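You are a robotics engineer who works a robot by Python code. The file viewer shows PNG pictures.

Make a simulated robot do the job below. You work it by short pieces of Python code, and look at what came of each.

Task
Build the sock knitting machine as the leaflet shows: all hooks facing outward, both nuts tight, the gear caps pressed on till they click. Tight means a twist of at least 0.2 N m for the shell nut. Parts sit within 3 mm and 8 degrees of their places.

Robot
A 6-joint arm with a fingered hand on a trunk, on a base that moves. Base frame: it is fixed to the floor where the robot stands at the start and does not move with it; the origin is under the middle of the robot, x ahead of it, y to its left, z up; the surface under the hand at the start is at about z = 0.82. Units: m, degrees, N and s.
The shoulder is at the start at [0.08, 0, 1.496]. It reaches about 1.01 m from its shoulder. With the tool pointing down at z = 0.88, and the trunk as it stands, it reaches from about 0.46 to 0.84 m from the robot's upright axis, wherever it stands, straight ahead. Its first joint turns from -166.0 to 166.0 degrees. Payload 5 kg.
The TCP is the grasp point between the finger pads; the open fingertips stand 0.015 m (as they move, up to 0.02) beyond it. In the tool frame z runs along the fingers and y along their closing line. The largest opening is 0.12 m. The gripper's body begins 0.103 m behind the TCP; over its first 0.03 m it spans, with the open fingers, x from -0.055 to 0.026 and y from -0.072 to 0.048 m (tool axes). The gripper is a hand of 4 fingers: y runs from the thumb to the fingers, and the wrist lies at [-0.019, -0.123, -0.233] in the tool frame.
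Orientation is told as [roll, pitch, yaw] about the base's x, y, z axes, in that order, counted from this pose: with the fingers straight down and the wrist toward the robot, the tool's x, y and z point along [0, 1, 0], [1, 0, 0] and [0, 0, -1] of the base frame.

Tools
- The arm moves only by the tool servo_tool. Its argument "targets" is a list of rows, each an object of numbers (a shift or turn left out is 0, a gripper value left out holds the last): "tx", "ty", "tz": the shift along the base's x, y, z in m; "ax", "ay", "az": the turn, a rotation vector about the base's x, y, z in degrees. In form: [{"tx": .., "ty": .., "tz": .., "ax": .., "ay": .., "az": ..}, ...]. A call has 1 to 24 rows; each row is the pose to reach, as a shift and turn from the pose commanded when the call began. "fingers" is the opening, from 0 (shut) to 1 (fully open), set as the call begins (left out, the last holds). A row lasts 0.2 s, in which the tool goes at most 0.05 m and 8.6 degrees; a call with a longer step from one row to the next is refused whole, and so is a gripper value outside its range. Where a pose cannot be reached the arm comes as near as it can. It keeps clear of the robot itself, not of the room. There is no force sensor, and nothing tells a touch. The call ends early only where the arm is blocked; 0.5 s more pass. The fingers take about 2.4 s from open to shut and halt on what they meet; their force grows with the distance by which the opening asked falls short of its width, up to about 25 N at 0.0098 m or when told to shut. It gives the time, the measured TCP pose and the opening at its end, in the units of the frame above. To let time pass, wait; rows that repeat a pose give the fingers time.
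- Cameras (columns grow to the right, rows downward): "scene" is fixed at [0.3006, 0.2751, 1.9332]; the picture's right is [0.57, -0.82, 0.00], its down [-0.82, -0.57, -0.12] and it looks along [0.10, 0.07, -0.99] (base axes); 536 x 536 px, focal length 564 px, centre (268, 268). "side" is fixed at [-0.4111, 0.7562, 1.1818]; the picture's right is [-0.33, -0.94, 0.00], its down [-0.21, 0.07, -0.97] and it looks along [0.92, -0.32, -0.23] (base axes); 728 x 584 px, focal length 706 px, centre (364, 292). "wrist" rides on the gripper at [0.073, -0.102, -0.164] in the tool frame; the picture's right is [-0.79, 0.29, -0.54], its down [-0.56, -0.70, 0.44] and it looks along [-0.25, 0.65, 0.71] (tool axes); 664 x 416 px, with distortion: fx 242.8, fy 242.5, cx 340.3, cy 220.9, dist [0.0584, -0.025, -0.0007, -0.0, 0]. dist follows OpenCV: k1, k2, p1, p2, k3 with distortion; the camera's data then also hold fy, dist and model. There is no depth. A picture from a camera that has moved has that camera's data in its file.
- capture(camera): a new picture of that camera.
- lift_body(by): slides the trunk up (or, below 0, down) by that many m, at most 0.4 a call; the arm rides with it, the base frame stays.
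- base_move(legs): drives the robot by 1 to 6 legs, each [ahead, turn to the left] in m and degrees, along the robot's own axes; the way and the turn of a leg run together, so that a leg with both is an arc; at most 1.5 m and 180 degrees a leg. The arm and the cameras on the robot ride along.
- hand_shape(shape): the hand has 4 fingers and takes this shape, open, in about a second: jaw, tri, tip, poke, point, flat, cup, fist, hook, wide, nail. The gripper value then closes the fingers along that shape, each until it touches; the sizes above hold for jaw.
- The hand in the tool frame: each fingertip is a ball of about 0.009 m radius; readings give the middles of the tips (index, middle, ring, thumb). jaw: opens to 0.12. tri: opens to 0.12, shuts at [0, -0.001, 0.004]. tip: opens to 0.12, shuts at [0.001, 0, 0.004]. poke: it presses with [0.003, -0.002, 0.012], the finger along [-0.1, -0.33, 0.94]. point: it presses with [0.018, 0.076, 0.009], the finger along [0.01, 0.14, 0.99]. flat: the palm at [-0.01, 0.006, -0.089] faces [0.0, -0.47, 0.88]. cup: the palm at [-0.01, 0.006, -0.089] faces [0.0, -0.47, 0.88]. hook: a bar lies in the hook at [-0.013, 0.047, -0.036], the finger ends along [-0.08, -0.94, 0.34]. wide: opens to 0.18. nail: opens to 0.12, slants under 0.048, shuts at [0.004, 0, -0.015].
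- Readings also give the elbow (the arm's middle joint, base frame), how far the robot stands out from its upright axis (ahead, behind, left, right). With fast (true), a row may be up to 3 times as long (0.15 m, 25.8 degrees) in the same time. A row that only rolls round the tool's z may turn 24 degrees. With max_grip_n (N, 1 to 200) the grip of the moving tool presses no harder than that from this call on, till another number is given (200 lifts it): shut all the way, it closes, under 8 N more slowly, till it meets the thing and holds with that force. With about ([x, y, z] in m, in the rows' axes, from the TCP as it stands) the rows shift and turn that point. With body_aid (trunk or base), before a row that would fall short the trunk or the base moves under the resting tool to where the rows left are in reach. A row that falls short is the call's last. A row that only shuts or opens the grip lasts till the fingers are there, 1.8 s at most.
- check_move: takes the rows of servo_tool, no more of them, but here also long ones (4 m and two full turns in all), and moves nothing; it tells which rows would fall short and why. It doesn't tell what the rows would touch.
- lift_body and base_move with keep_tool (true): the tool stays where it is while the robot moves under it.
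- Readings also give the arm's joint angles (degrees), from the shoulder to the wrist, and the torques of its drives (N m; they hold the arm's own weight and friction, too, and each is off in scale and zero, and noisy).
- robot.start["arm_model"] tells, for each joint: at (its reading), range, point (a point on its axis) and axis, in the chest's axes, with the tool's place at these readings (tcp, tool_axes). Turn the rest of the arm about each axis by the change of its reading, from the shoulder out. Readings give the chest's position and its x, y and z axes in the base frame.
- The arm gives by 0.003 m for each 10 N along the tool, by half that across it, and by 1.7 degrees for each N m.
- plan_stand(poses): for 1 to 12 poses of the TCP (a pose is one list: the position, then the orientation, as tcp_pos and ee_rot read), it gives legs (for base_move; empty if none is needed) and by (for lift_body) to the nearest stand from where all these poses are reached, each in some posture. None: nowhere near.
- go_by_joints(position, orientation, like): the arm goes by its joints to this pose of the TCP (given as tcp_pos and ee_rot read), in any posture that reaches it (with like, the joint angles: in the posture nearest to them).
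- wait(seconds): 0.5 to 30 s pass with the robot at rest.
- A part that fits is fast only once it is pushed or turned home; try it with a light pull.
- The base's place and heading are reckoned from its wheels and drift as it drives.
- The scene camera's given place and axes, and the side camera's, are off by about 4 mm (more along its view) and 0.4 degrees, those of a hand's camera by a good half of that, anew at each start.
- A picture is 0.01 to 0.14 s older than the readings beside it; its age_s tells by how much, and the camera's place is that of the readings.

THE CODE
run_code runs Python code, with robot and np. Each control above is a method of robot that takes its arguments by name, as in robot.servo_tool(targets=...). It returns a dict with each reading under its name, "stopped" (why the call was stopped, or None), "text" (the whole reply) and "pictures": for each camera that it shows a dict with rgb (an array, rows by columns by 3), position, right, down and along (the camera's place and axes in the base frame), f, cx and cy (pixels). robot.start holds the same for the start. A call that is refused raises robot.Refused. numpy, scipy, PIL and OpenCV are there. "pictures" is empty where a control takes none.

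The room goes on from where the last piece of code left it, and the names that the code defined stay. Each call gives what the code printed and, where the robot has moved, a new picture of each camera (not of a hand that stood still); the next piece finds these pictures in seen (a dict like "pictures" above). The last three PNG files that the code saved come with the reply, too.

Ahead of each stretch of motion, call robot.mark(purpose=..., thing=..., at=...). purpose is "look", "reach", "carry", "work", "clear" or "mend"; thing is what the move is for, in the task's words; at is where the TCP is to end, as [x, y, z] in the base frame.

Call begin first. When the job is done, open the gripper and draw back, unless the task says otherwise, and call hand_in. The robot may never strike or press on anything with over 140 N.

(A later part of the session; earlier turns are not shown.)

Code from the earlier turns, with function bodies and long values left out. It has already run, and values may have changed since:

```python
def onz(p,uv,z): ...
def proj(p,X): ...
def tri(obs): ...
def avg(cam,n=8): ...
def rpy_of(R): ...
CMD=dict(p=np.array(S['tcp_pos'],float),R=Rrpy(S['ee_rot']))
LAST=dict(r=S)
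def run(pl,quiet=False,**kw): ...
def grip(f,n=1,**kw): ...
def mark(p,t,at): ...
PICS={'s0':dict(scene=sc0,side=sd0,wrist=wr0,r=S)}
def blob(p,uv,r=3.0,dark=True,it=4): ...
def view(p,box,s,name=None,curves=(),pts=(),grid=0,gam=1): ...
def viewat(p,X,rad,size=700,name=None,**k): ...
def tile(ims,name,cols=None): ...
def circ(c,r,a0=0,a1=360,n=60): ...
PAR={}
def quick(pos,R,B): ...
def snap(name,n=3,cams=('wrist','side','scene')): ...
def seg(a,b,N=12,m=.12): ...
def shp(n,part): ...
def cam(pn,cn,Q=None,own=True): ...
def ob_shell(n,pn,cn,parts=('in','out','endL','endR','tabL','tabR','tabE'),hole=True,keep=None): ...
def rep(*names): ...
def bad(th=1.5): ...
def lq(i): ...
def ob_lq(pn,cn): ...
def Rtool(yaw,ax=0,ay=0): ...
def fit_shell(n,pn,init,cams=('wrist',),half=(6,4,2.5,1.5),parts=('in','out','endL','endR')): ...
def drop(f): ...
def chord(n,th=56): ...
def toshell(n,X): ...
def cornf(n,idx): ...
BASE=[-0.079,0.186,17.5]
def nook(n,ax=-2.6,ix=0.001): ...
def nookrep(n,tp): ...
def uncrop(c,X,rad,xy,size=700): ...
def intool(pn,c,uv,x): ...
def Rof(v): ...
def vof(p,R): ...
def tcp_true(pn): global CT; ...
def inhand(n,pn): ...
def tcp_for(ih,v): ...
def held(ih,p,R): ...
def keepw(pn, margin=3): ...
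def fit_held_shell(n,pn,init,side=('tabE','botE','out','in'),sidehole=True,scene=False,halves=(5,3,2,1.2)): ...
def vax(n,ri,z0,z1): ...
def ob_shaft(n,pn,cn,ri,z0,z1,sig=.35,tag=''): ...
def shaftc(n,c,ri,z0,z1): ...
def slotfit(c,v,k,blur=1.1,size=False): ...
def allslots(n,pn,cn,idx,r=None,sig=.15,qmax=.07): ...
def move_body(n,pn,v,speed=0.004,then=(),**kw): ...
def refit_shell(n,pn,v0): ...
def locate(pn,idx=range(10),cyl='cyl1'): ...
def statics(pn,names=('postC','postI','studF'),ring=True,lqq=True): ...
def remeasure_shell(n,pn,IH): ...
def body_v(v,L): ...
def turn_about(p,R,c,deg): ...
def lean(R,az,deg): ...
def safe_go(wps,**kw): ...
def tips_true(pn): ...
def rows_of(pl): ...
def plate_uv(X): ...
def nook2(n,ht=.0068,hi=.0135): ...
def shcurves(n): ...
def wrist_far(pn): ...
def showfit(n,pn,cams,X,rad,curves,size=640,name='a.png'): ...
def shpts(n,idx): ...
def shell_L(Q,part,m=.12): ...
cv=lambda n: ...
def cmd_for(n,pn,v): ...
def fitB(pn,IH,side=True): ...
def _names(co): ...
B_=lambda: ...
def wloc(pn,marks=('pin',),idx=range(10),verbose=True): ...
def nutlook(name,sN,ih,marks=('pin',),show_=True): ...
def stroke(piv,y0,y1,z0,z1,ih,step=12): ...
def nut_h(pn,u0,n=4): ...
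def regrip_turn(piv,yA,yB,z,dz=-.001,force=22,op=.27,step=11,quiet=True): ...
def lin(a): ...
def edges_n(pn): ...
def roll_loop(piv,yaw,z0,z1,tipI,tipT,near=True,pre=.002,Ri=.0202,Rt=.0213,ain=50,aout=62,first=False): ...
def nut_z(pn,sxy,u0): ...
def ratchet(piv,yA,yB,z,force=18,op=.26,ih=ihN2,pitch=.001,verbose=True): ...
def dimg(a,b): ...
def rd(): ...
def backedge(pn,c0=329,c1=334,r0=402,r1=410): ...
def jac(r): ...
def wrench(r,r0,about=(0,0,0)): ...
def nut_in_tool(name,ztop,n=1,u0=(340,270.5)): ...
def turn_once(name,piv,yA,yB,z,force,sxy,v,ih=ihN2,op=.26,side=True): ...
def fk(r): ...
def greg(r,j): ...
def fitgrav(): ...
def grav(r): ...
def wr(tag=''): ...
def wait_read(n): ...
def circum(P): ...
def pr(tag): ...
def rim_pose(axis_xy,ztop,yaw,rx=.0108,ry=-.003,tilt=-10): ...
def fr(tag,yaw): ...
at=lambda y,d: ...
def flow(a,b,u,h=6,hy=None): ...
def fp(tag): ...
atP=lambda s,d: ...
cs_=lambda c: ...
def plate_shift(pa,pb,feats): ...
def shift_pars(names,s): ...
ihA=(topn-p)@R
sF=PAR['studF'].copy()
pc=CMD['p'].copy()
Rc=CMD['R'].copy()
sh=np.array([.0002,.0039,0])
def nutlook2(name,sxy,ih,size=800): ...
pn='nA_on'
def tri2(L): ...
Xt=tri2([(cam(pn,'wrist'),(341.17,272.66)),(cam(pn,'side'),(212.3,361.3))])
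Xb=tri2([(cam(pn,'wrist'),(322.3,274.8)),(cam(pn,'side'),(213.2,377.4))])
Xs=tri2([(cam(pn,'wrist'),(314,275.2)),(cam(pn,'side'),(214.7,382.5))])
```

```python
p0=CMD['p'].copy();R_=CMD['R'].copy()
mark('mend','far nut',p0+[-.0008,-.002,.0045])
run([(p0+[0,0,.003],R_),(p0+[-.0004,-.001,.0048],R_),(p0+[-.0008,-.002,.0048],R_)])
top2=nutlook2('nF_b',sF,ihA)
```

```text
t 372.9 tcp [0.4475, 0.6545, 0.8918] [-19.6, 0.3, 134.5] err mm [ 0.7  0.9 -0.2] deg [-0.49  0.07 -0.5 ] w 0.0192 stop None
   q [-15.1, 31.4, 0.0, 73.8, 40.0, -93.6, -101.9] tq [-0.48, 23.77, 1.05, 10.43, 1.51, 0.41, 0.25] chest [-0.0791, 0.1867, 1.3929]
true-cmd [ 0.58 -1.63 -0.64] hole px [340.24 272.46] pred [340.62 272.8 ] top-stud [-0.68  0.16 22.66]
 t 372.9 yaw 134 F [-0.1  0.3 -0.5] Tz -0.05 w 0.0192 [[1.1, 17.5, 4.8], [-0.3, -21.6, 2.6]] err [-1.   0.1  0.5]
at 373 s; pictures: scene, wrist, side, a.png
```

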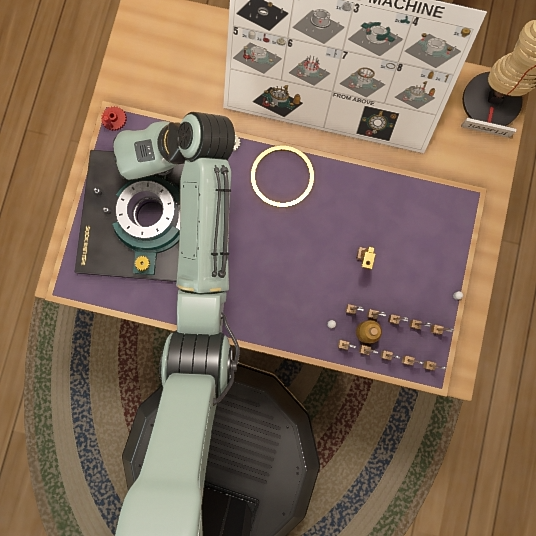

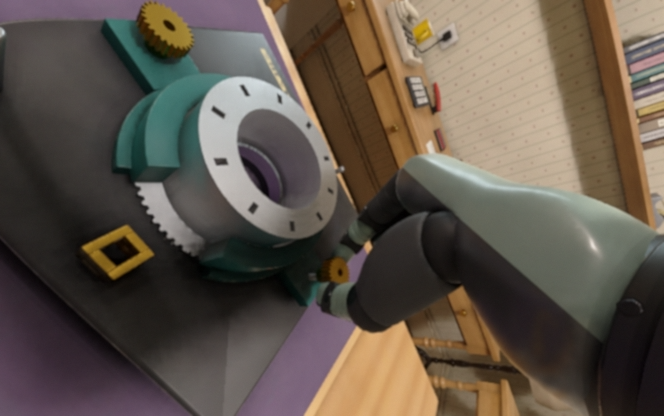

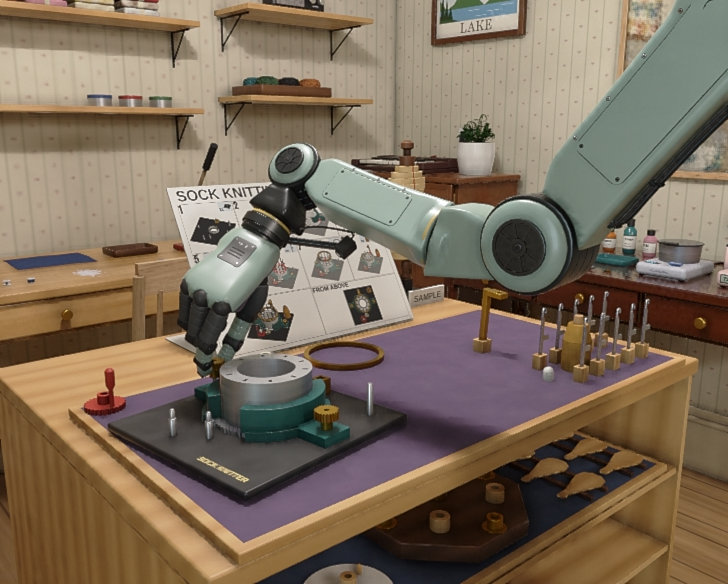

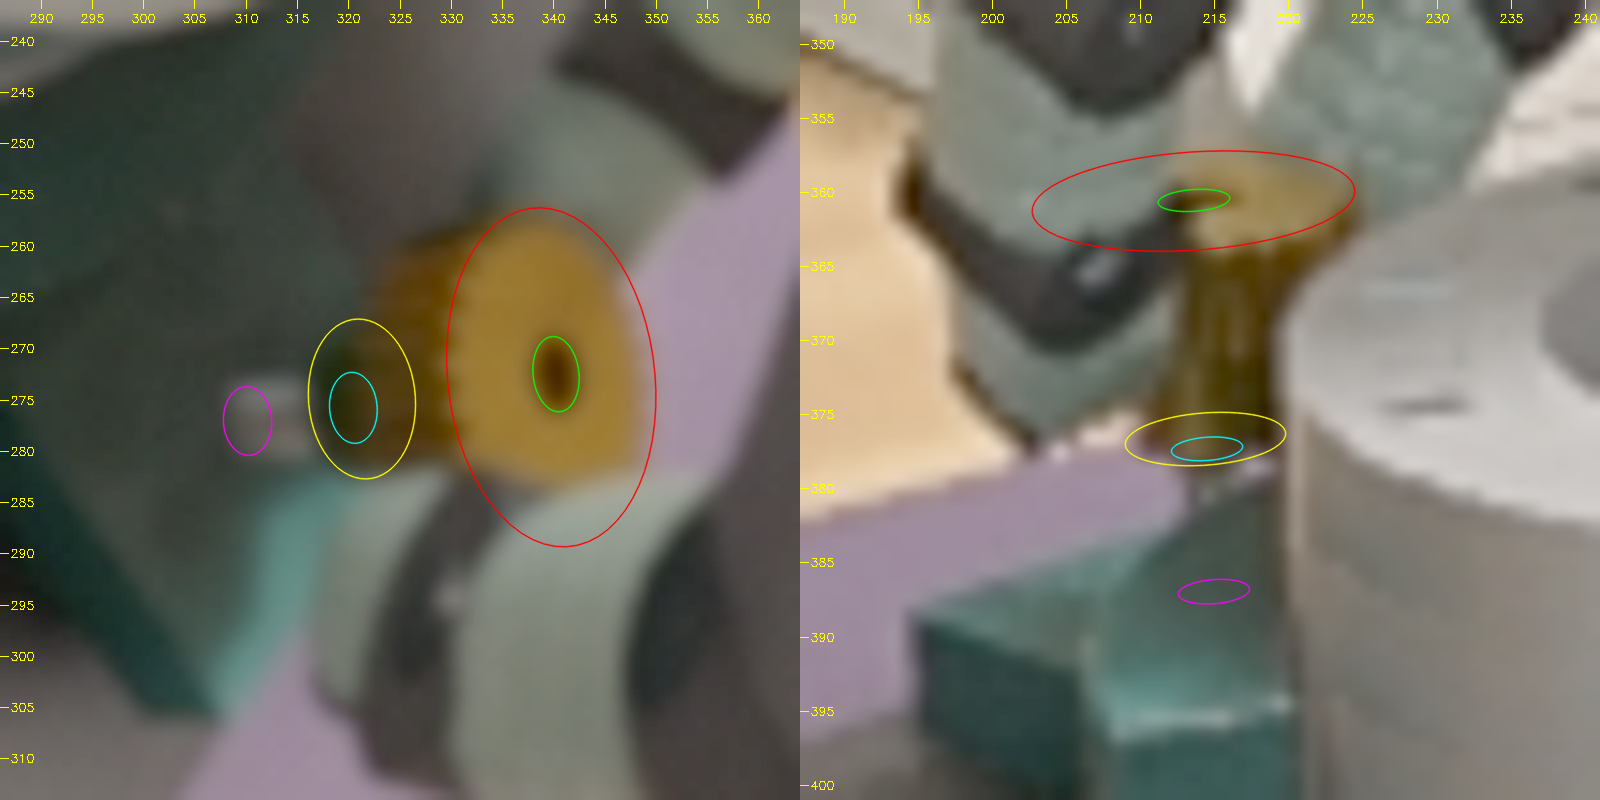

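```python
p0=CMD['p'].copy()
mark('carry','far nut',p0+[.0004,0,-.0105])
run([(p0+[.0004,0,-d],R_) for d in (.0015,.003,.005,.0075,.0105)])
top2=nutlook2('nF_c',sF,ihA)
```

```text
t 374.4 tcp [0.4483, 0.6537, 0.8803] [-19.6, 0.2, 134.6] err mm [ 1.1  0.1 -1.2] deg [-0.42  0.14 -0.4 ] w 0.0192 stop None
   q [-15.1, 31.3, 0.0, 72.2, 40.0, -92.3, -103.1] tq [0.86, 22.3, 0.84, 9.04, 0.7, 0.02, 0.22] chest [-0.0794, 0.1867, 1.393]
true-cmd [ 1.25 -1.57  0.04] hole px [340.83 272.35] pred [340.62 272.8 ] top-stud [ 0.45  1.02 12.84]
 t 374.4 yaw 135 F [ 1.8 -1.9  1.6] Tz 0.02 w 0.0192 [[1.1, 17.5, 4.8], [0.9, -20.6, 3.2]] err [-0.4 -0.8  1.4]
at 374 s; pictures: scene, wrist, side, a.png
```

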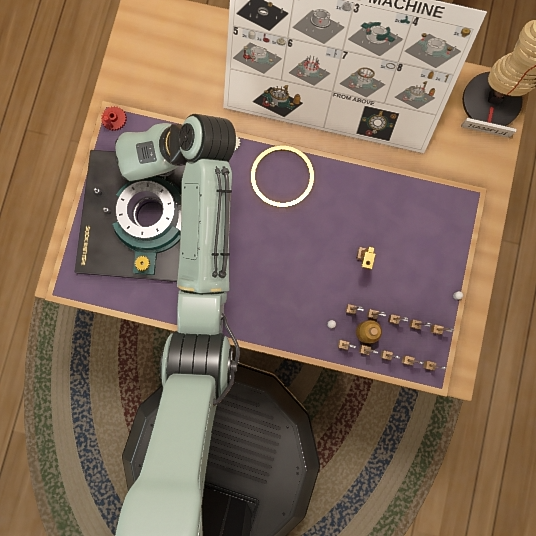

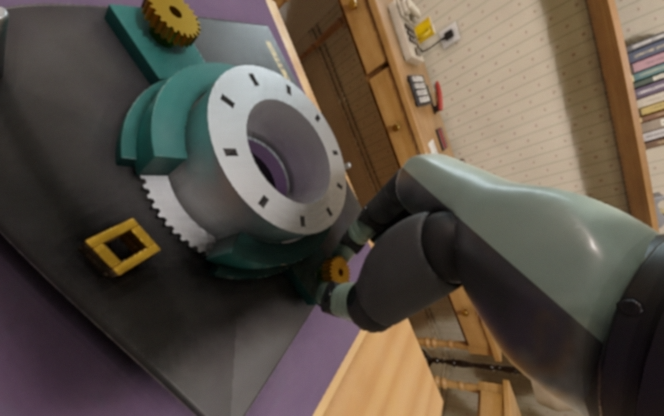

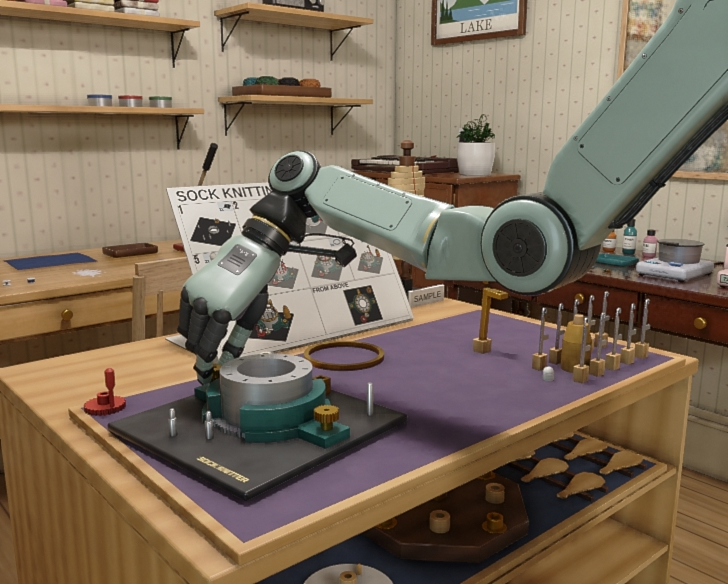

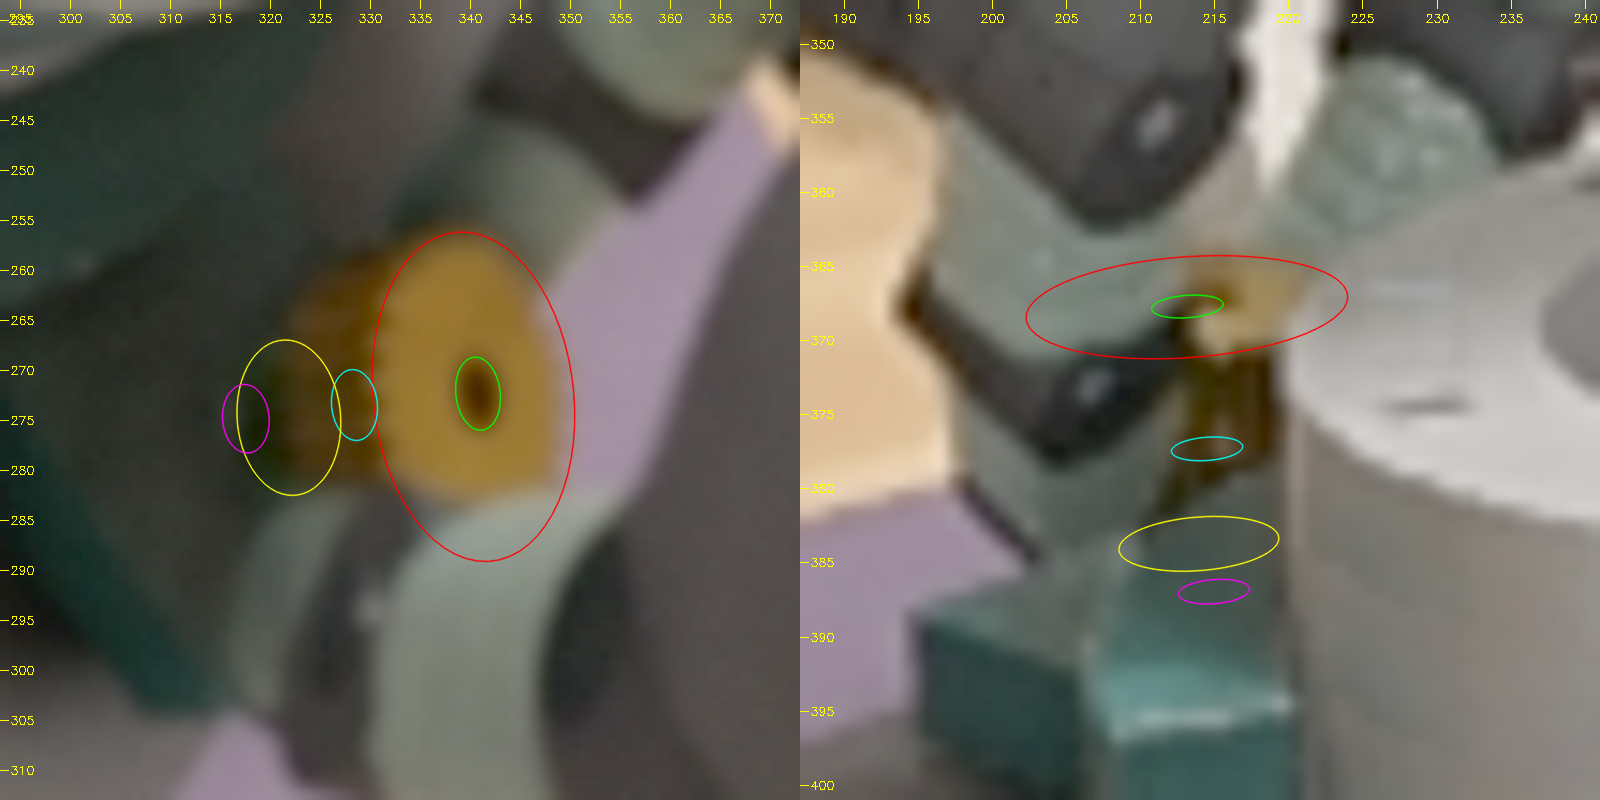

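```python
pivF=np.r_[sF[:2],0]
for tl in (0,-8,-14,-20):
    print(tl,[(y,quick(np.r_[sF[:2],.881],Rtool(y,0,tl),list(BASE)+[1.393])[:2]) for y in (70,100,140,150,160,170)])
for tl in (-10,-14,-20):
    ys=(70,100,135,150,160,168)
    t=robot.check_move(targets=rows_of([(np.r_[sF[:2],.881],Rtool(y,0,tl)) for y in ys]))['text'];print(tl,t[:400])
print(LAST['r']['fingertips'],CMD['p'])
```

```text
0 [(70, (np.float64(0.602), 72)), (100, (np.float64(0.652), 82)), (140, (np.float64(0.729), 94)), (150, (np.float64(0.747), 92)), (160, (np.float64(0.762), None)), (170, (np.float64(0.776), None))]
-8 [(70, (np.float64(0.587), 69)), (100, (np.float64(0.625), 79)), (140, (np.float64(0.7), 94)), (150, (np.float64(0.719), 96)), (160, (np.float64(0.737), 97)), (170, (np.float64(0.754), None))]
-14 [(70, (np.float64(0.578), 66)), (100, (np.float64(0.606), 75)), (140, (np.float64(0.68), 92)), (150, (np.float64(0.7), 96)), (160, (np.float64(0.72), 98)), (170, (np.float64(0.739), 98))]
-20 [(70, (np.float64(0.571), 64)), (100, (np.float64(0.59), 71)), (140, (np.float64(0.661), 90)), (150, (np.float64(0.683), 94)), (160, (np.float64(0.705), 98)), (170, (np.float64(0.726), 99))]
-10 every row is in reach
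fingertips at the last pose, as now bent (base frame): [[0.431, 0.655, 0.875], [0.45, 0.65, 0.95], [0.457, 0.669, 0.962], [0.469, 0.647, 0.877]]
-14 every row is in reach
fingertips at the last pose, as now bent (base frame): [[0.431, 0.656, 0.875], [0.449, 0.645, 0.95], [0.456, 0.663, 0.964], [0.469, 0.647, 0.877]]
-20 every row is in reach
fingertips at the last pose, as now bent (base frame): [[0.431, 0.656, 0.875], [0.447, 0.638, 0.949], [0.454, 0.655, 0.965], [0.469, 0.647, 0.877]]
[[0.0011, 0.0175, 0.0048], [-0.0111, -0.0027, -0.0687], [-0.0324, -0.0055, -0.0779], [0.0009, -0.0206, 0.0032]] [0.4472 0.6536 0.8815]
at 374 s; pictures: scene, wrist, side
```

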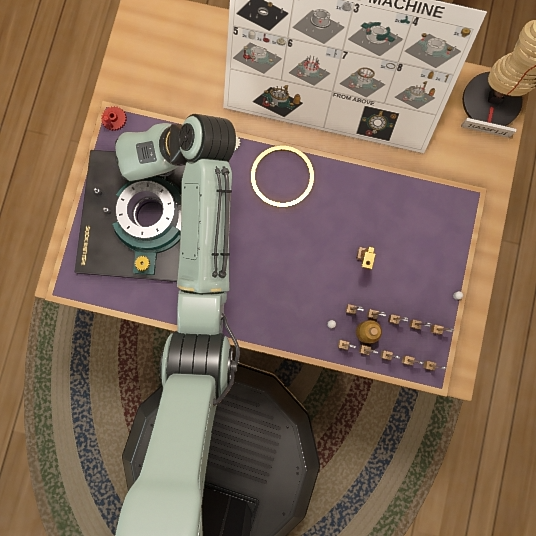

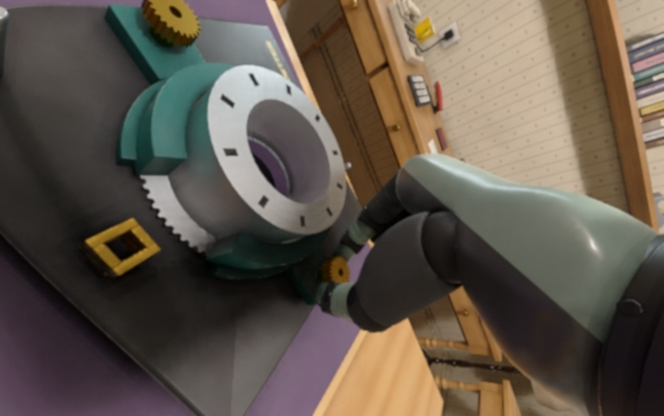

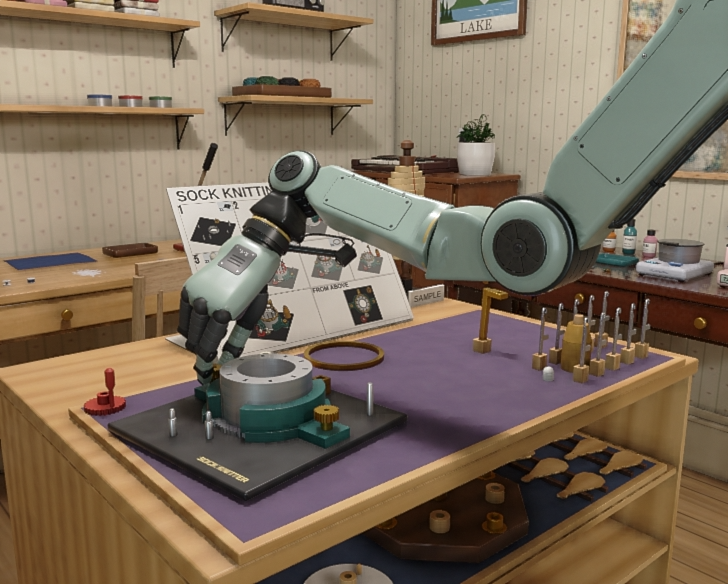

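```python
def tstroke(c0,c1,y0,y1,K,t0=-14,t1=None,step=15):
    """rows that turn the tilted hand about the vertical through tool point K; c0,c1: where K is at the ends"""
    t1=t0 if t1 is None else t1
    n=max(2,int(np.ceil(abs(y1-y0)/step)));s=np.arange(1,n+1)/n;s=.5*s+.5*(1-np.cos(np.pi*s))/2 if n>3 else s
    out=[]
    for a in s:
        R=Rtool(y0+(y1-y0)*a,0,t0+(t1-t0)*a);out.append((c0+(c1-c0)*a-R@K,R))
    return out
c0=CMD['p']+CMD['R']@ihA
pl=tstroke(c0-[0,0,.001],c0-[0,0,.0018],135,78,ihA,-20,step=6.5)
mark('work','far nut',pl[-1][0])
run(pl,fingers=0.08,max_grip_n=17);wr()
top2=nutlook2('nF_d',sF,ihA)
```

```text
t 376.7 tcp [0.4484, 0.6539, 0.8798] [-20.2, 0.1, 77.3] err mm [ 1.4 -0.5  0.1] deg [-0.14 -0.17 -0.7 ] w 0.0177 stop None
   q [-25.5, 18.4, 0.0, 92.9, 7.0, -70.4, -41.3] tq [-0.17, 16.94, 0.83, 9.83, 0.44, 0.64, 0.17] chest [-0.0795, 0.1865, 1.3929]
 t 376.7 yaw 77 F [ 1.6 -1.4  2.3] Tz 0.08 w 0.0177 [[1.1, 17.5, 4.8], [0.3, -19.7, 3.0]] err [-1.4 -0.2  0.4]
true-cmd [ 0.78 -2.05  1.35] hole px [341.53 272.64] pred [340.62 272.8 ] top-stud [ 1.4   0.74 12.36]
 t 376.7 yaw 77 F [ 1.6 -1.4  2.3] Tz 0.08 w 0.0177 [[1.1, 17.5, 4.8], [0.3, -19.7, 3.0]] err [-1.4 -0.2  0.4]
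at 377 s; pictures: scene, wrist, side, a.png
```

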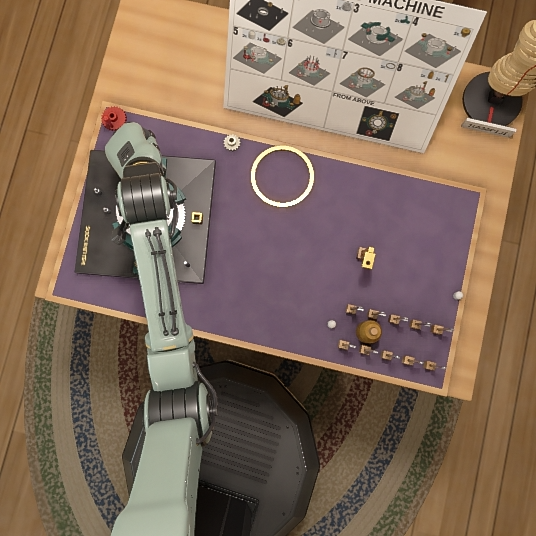

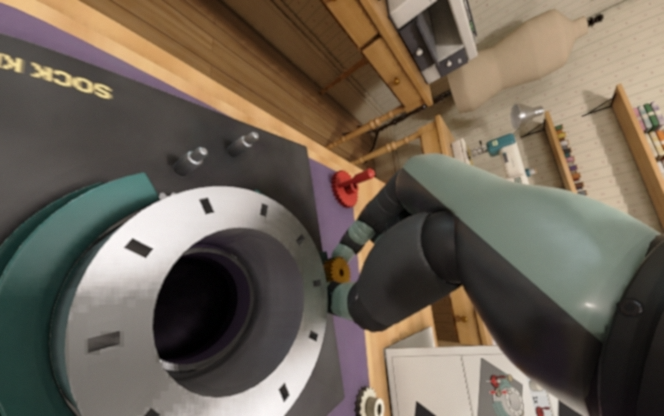

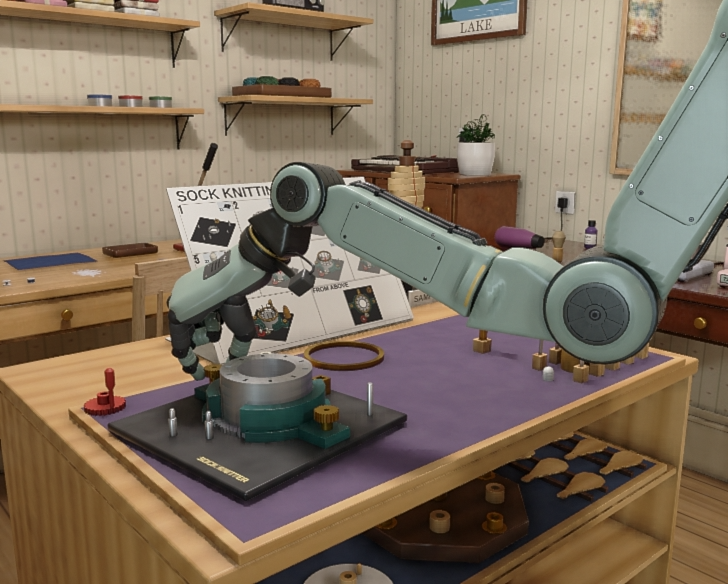

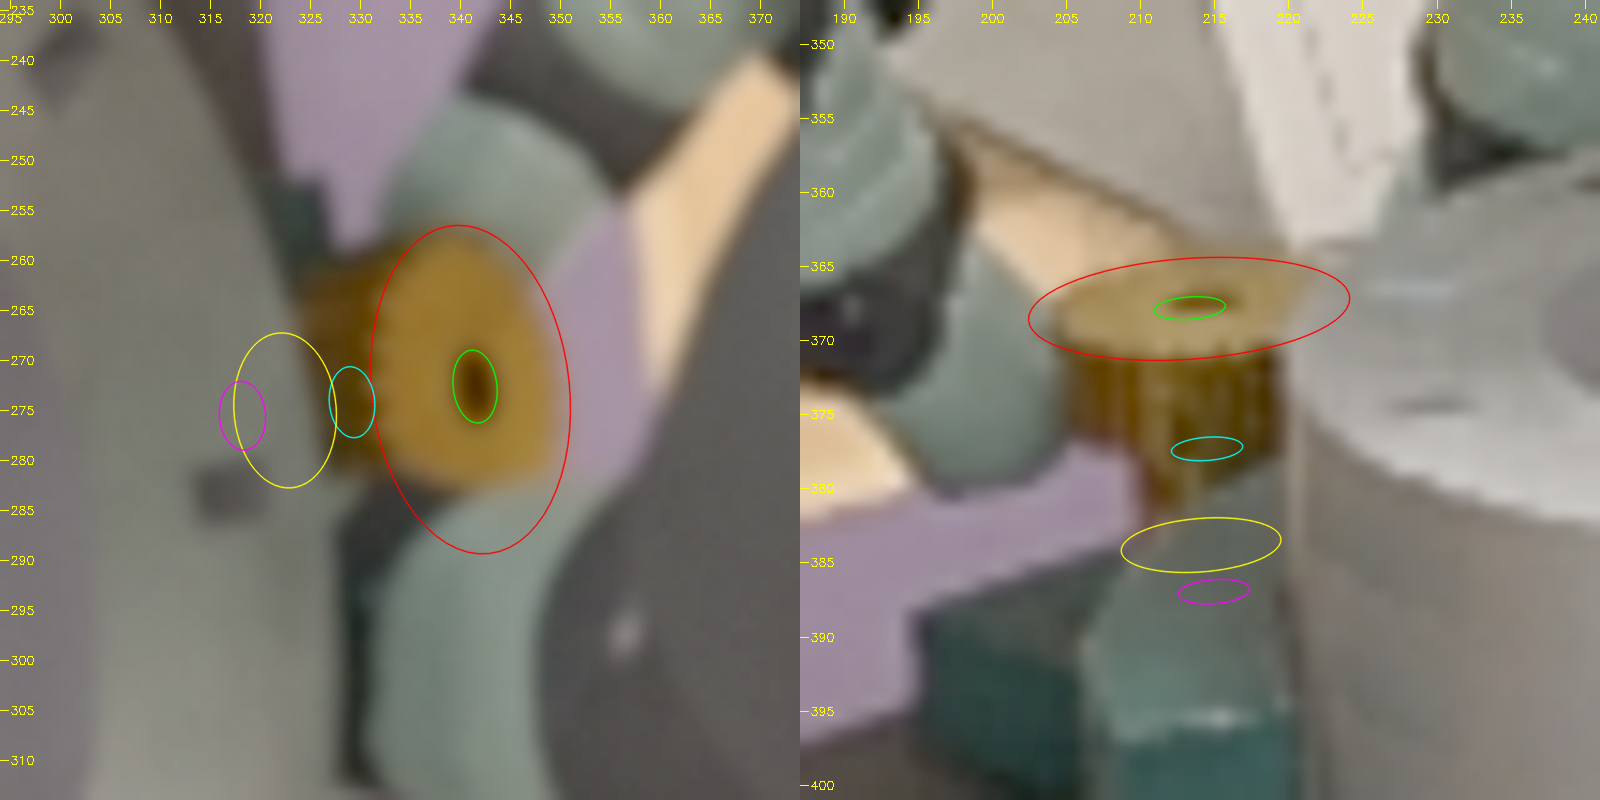

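```python
print(LAST['r']['elbow'],nut_z('nF_d',sF,(214.3,367.6)))
KF=np.array([.0007,.0013,.0037])
cur=lambda K=KF:CMD['p']+CMD['R']@K
cA=np.r_[sF[:2]-[.0006,-.0016],.8785];print(cur(),cA)
pl=[(CMD['p'].copy(),CMD['R'].copy())]+tstroke(cur(),cA,78,165,KF,-20,-14,step=6.5)
mark('work','far nut',pl[-1][0])
run(pl,fingers=.26);wr()
top2=nutlook2('nF_e',sF,KF+CMD['R'].T@[0,0,.004])
```

```text
[0.1186, 0.3229, 1.0218] (array([214.35, 367.35]), 0.8831605514270785)
[0.4479 0.6556 0.876 ] [0.4477 0.6536 0.8785]
t 380.9 tcp [0.4479, 0.6534, 0.8811] [-14.3, 0.0, 164.5] err mm [-1.   0.4 -1.2] deg [ 0.29 -0.08 -0.5 ] w 0.0343 stop None
   q [-16.3, 48.9, 0.0, 40.3, 37.0, -103.6, -131.3] tq [0.03, 27.49, 0.74, 9.46, 1.23, -0.61, 0.28] chest [-0.0791, 0.1869, 1.3929]
 t 380.9 yaw 164 F [ 0.4 -0.1 -0.8] Tz -0.09 w 0.0343 [[1.0, 25.1, 5.0], [0.2, -26.5, 3.2]] err [0.2 1.1 1.1]
true-cmd [ 0.25 -1.28 -0.7 ] hole px [340.73 271.48] pred [339.82 271.1 ] top-stud [-0.39  1.45 11.97]
 t 380.9 yaw 164 F [ 0.4 -0.1 -0.8] Tz -0.09 w 0.0343 [[1.0, 25.1, 5.0], [0.2, -26.5, 3.2]] err [0.2 1.1 1.1]
at 381 s; pictures: scene, wrist, side, a.png
```

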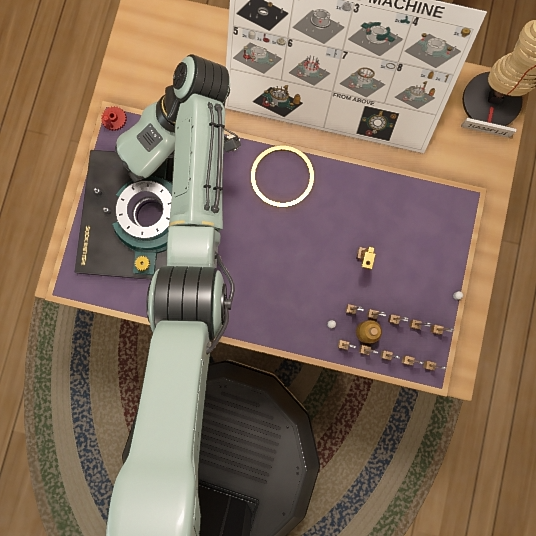

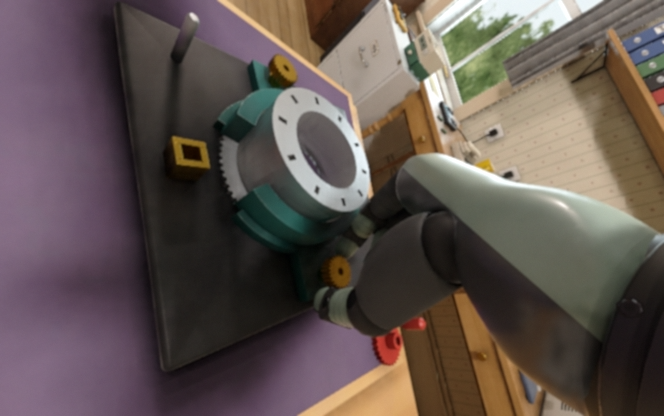

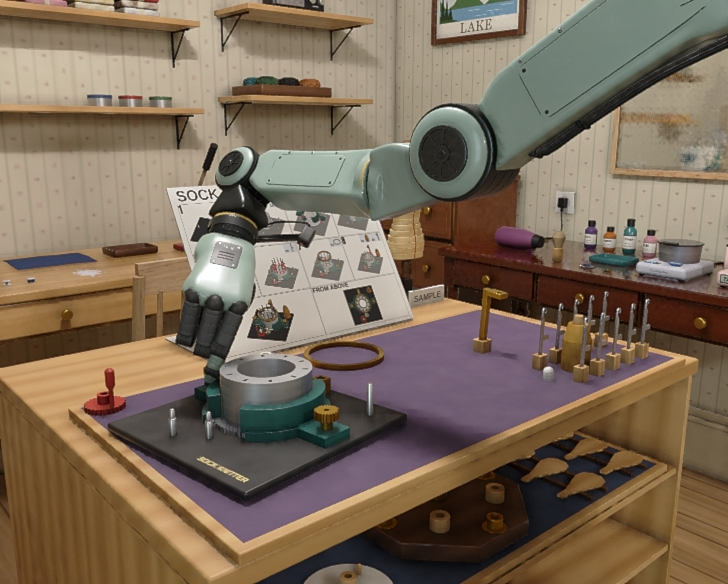

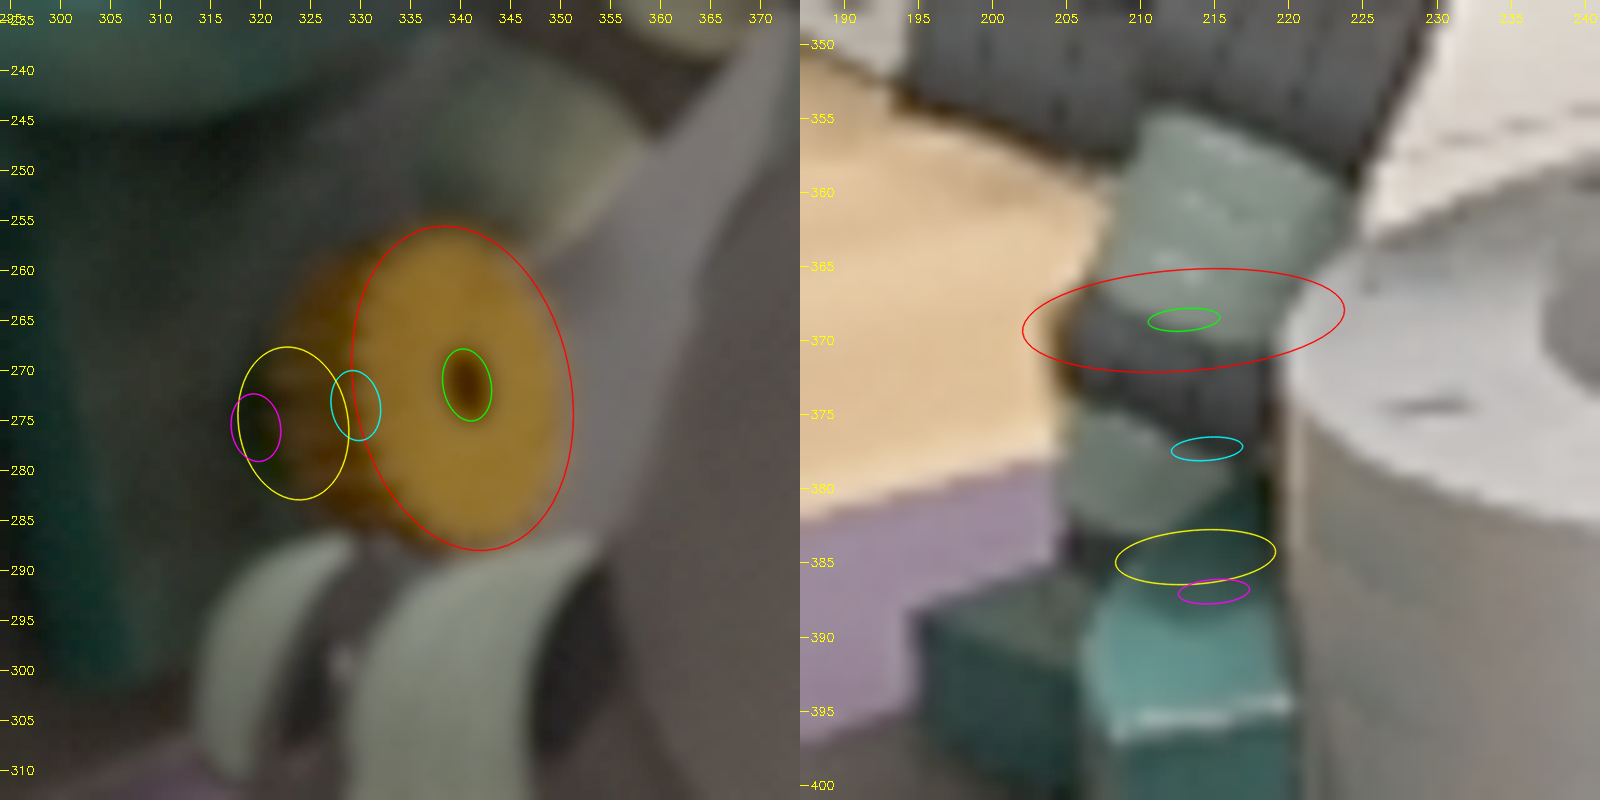

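```python
NF={'deg':57.}
def hold(): return [(CMD['p'].copy(),CMD['R'].copy())]
def turnF(name,yA,yB,cA_,cB_,look=True,step=10,tl=-14):
    if abs(rpy_of(CMD['R'])[2]-yA)>1:
        run(tstroke(cur(),cA_,rpy_of(CMD['R'])[2],yA,KF,tl,step=11),quiet=True,fast=True)
    r1=run(hold()+tstroke(cA_,cB_,yA,yB,KF,tl,step=step),quiet=True,fingers=.08,max_grip_n=17,fast=True)
    NF['deg']+=yA-yB;F,Tz=wr('%s sum %.0f'%(name,NF['deg']))
    PICS[name]={'r':r1,'side':avg('side',3),'wrist':avg('wrist',1),'cmd':(CMD['p'].copy(),CMD['R'].copy())}
    r0=grip(.26,quiet=True);w,sd=wrench(r1,r0);u,zz=nut_z(name,sF,NF.get('u',(214.3,367.5)));NF['u']=u
    print('   dTz %.2f'%w[5],'dF',np.round(w[:3]@CMD['R'],1),'lag %.1f'%(r1['ee_rot'][2]-r0['ee_rot'][2]),u,'z %.5f'%zz)
    return w,r1
cA=cur().copy();cB=cA-[0,0,.0003]
mark('work','far nut',cB)
turnF('F1',165,73,cA,cB)
top2=nutlook2('nF_f',sF,KF+CMD['R'].T@[0,0,.005])
```

```text
F1 sum 149 t 384.2 yaw 73 F [ 1.3 -0.5 -1. ] Tz 0.04 w 0.0222 [[1.3, 18.7, 3.7], [-0.8, -19.0, 1.9]] err [0.8 0.5 0.2]
   dTz -0.01 dF [ 1.3 -0.  -0.9] lag -0.1 [214.35 367.53] z 0.88292
true-cmd [-0.44 -1.08 -0.77] hole px [342.14 271.73] pred [340.67 270.91] top-stud [ 0.78  0.35 12.6 ]
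 t 385.7 yaw 73 F [-0.  -0.4 -0.1] Tz 0.06 w 0.0317 [[1.1, 25.9, 4.6], [0.2, -25.5, 2.9]] err [ 0.4 -0.3  1.7]
at 386 s; pictures: scene, wrist, side, a.png
```

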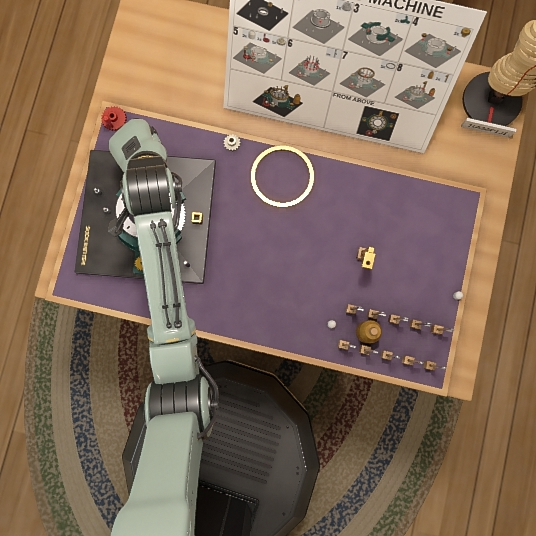

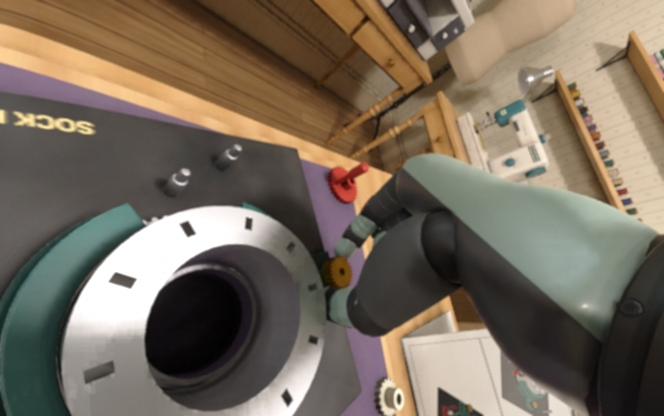

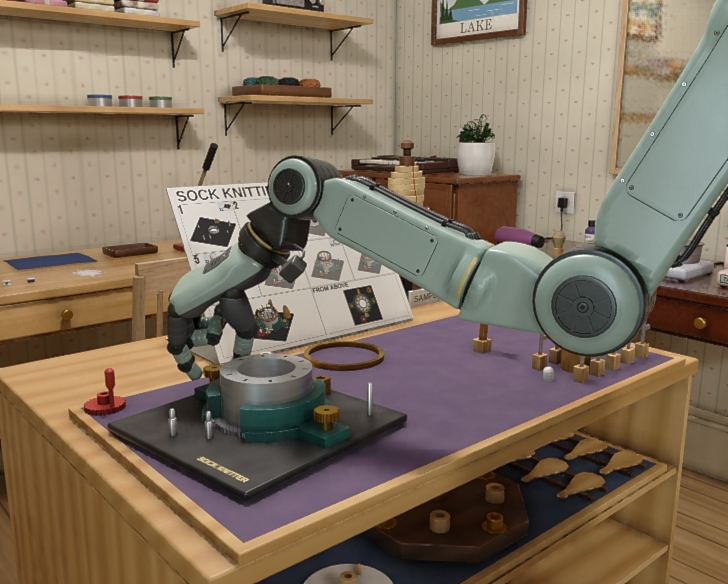

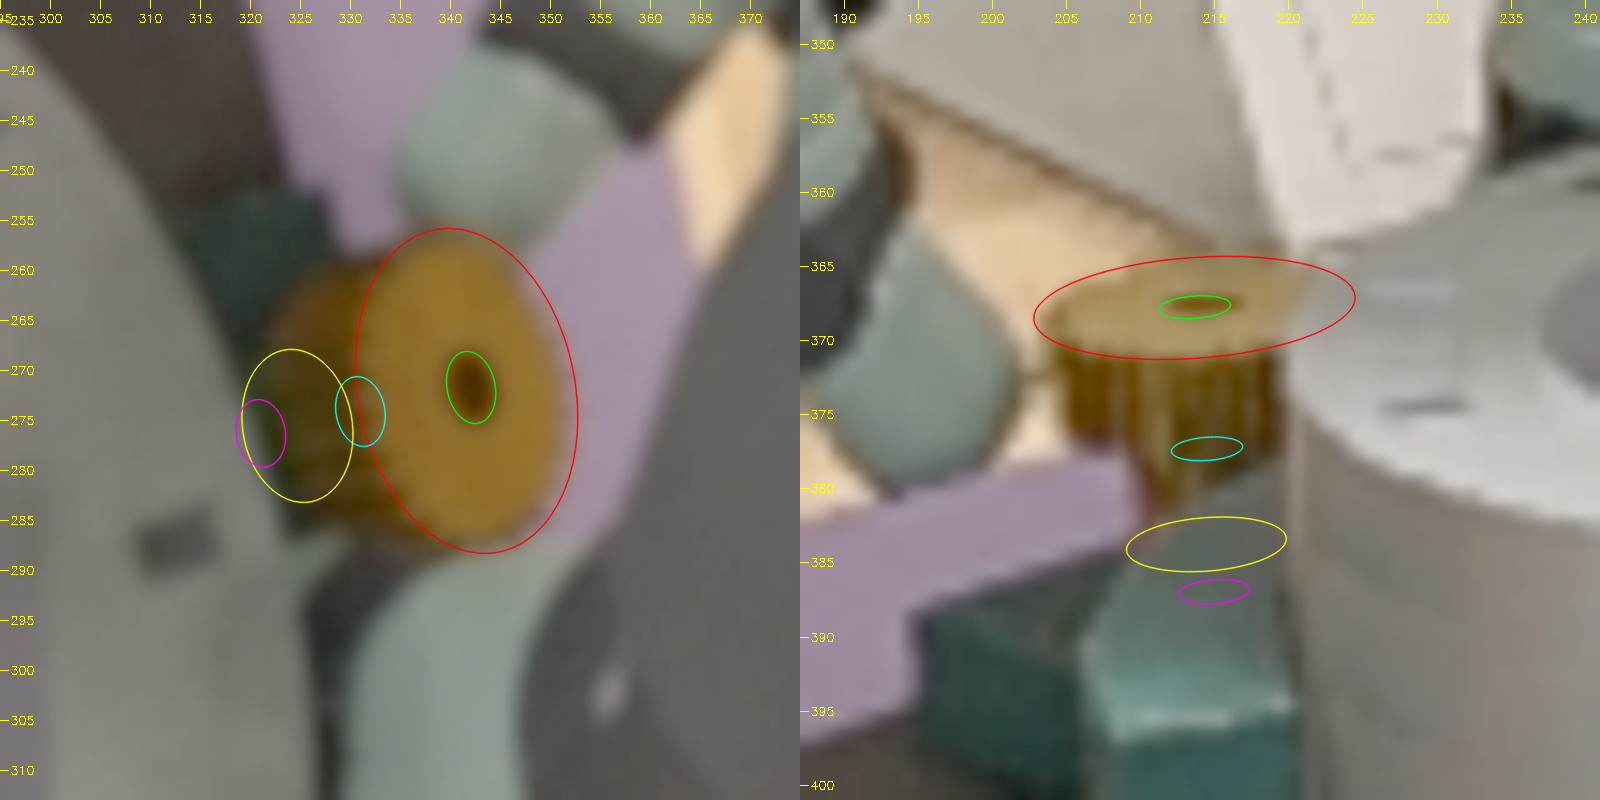

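```python
def cycF(name,z,yA=165,yB=73,tl=-14):
    a=np.r_[cA[:2],z];b=np.r_[cB[:2],z-.00025]
    y=rpy_of(CMD['R'])[2]
    if abs(y-yA)>1: run(([] if LAST['r']['grip_width']>.028 else hold())+tstroke(cur(),a,y,yA,KF,tl,step=12),quiet=True,fast=True,fingers=.26)
    r1=run(hold()+tstroke(a,b,yA,yB,KF,tl,step=11),quiet=True,fingers=.08,max_grip_n=17,fast=True)
    NF['deg']+=yA-yB;F,Tz=wr('%s sum %.0f'%(name,NF['deg']))
    PICS[name]={'r':r1,'side':avg('side',3),'wrist':avg('wrist',1),'cmd':(CMD['p'].copy(),CMD['R'].copy())}
    u,zz=nut_z(name,sF,NF['u']);NF['u']=u;NF['z']=zz;print('    ',u,'z %.5f'%zz)
    return F,Tz
cB=np.array([.4487,.6533,.878]);NF['z']=.8829
mark('work','far nut',cB+[0,0,.003])
for i in range(2,8):
    F,Tz=cycF('F%d'%i,NF['z']-.0042)
    if np.linalg.norm(F[:2])>6: break
tile([viewat(cam('F%d'%i,c_),sF+[0,0,.005],.035,700,gam=.6,grid=5) for c_ in('wrist','side')],'a.png')
```

```text
F2 sum 241 t 390.8 yaw 72 F [-0.5 -3.7 -4.1] Tz 0.00 w 0.0216 [[1.0, 18.8, 5.3], [0.2, -19.7, 3.2]] err [ 0.9 -0.2  0.8]
     [214.23 367.66] z 0.88275
F3 sum 333 t 397.2 yaw 73 F [-2.1 -1.4 -0.5] Tz -0.06 w 0.0234 [[1.6, 19.3, 4.3], [1.8, -19.6, 2.4]] err [ 0.6 -0.1  1.2]
     [214.43 367.82] z 0.88253
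F4 sum 425 t 403.2 yaw 72 F [-2.5  0.9  0.1] Tz -0.03 w 0.0188 [[1.1, 19.1, 5.5], [1.1, -19.4, 3.8]] err [ 0.8 -0.3  0.7]
     [214.58 367.99] z 0.88231
F5 sum 517 t 409.3 yaw 73 F [-2.  -1.5 -0.5] Tz -0.01 w 0.0195 [[2.2, 19.0, 4.7], [0.0, -18.7, 3.3]] err [ 1.1 -0.6  0. ]
     [214.5  368.33] z 0.88185
F6 sum 609 t 415.4 yaw 73 F [-2.5 -1.2 -0.1] Tz -0.00 w 0.0182 [[2.0, 18.1, 5.3], [0.0, -20.3, 3.5]] err [0.2 0.3 1.1]
     [214.59 368.46] z 0.88168
F7 sum 701 t 421.4 yaw 73 F [-3.4 -1.7 -1.8] Tz 0.00 w 0.022 [[0.5, 19.3, 5.5], [-0.3, -19.1, 2.2]] err [1.4 0.4 1.1]
     [214.49 368.63] z 0.88145
at 421 s; pictures: scene, wrist, side, a.png
```

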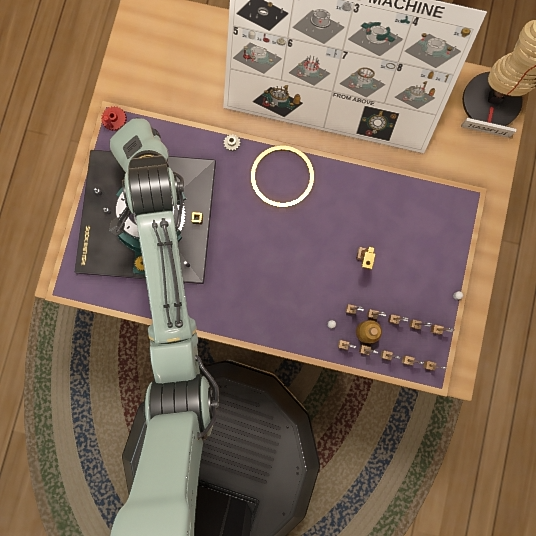

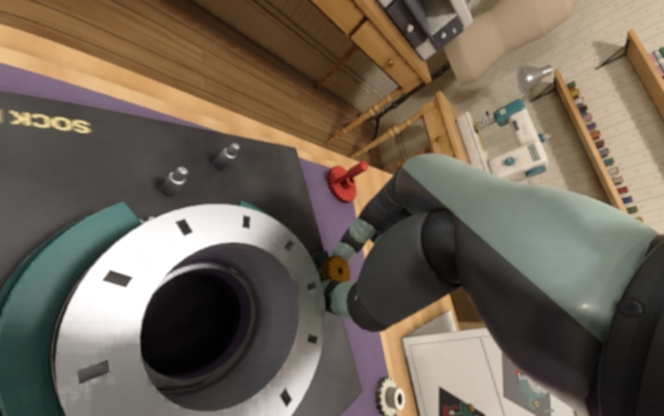

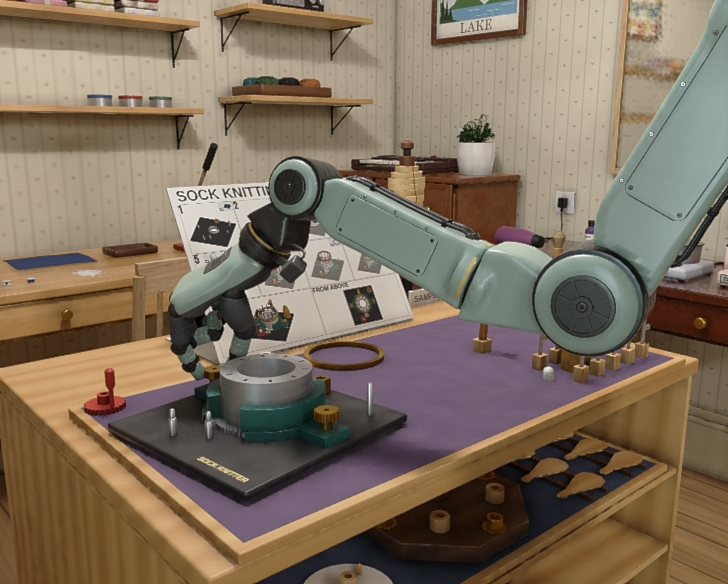

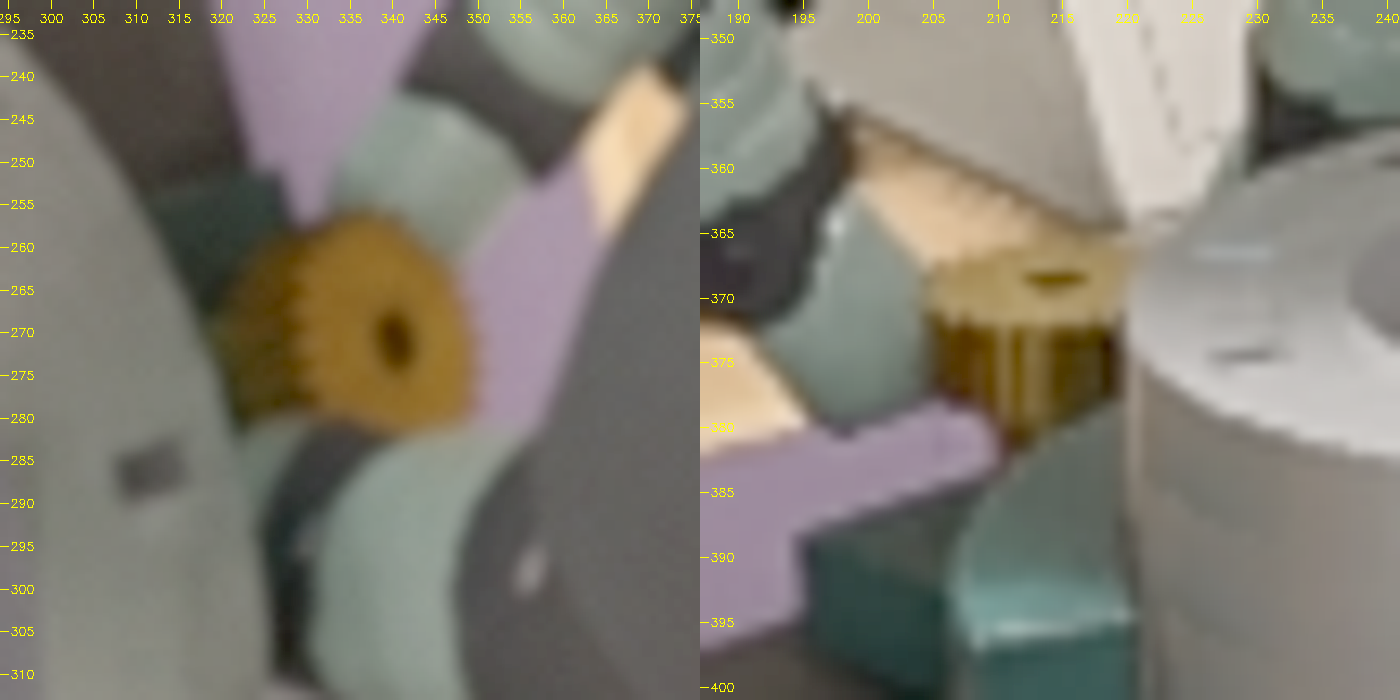

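```python
cB=np.array([.4482,.6537,.878])
mark('work','far nut',[.4482,.6537,.879])
for i in range(8,15):
    F,Tz=cycF('F%d'%i,NF['z']-.0042)
    if np.linalg.norm(F[:2])>6 or abs(Tz)>.14: break
tile([viewat(cam('F%d'%i,c_),sF+[0,0,.005],.035,700,gam=.6,grid=5) for c_ in('wrist','side')],'a.png')
```

```text
F8 sum 793 t 428.1 yaw 73 F [ 0.3  0.9 -1.7] Tz 0.00 w 0.0236 [[2.5, 18.8, 3.9], [0.6, -18.5, 3.2]] err [-0.2  0.2  0.7]
     [214.45 368.88] z 0.88112
F9 sum 885 t 434.8 yaw 72 F [-0.1  0.6 -0.2] Tz 0.06 w 0.0233 [[1.0, 18.5, 4.3], [-0.1, -18.5, 2.9]] err [-0.1  0.5  0.2]
     [214.49 369.02] z 0.88093
F10 sum 977 t 441.1 yaw 73 F [ 0.5 -2.4 -0.3] Tz -0.00 w 0.0218 [[0.8, 18.5, 3.9], [-1.1, -18.9, 3.0]] err [ 1.   0.4 -0.6]
     [214.44 369.12] z 0.88080
F11 sum 1069 t 447.1 yaw 72 F [0.3 2.1 0.2] Tz -0.08 w 0.0246 [[1.6, 19.4, 4.0], [-0.5, -18.9, 2.8]] err [ 0.6 -0.   0.9]
     [214.36 369.4 ] z 0.88042
F12 sum 1161 t 453.2 yaw 72 F [ 1.2  0.3 -1.6] Tz -0.04 w 0.0242 [[2.1, 18.8, 4.4], [0.0, -18.7, 3.5]] err [-0.7 -0.5  0.4]
     [214.51 369.53] z 0.88025
F13 sum 1253 t 459.3 yaw 73 F [-1.   1.  -1.9] Tz -0.11 w 0.0217 [[1.8, 19.2, 3.5], [0.1, -18.3, 3.1]] err [ 0.5 -0.   0.6]
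     [214.44 369.82] z 0.87986
F14 sum 1345 t 465.4 yaw 72 F [ 1.  -1.3 -3.1] Tz 0.00 w 0.0215 [[0.8, 18.5, 5.2], [-0.5, -20.3, 3.3]] err [0.7 0.4 0. ]
     [214.41 369.92] z 0.87973
at 465 s; pictures: scene, wrist, side, a.png
```

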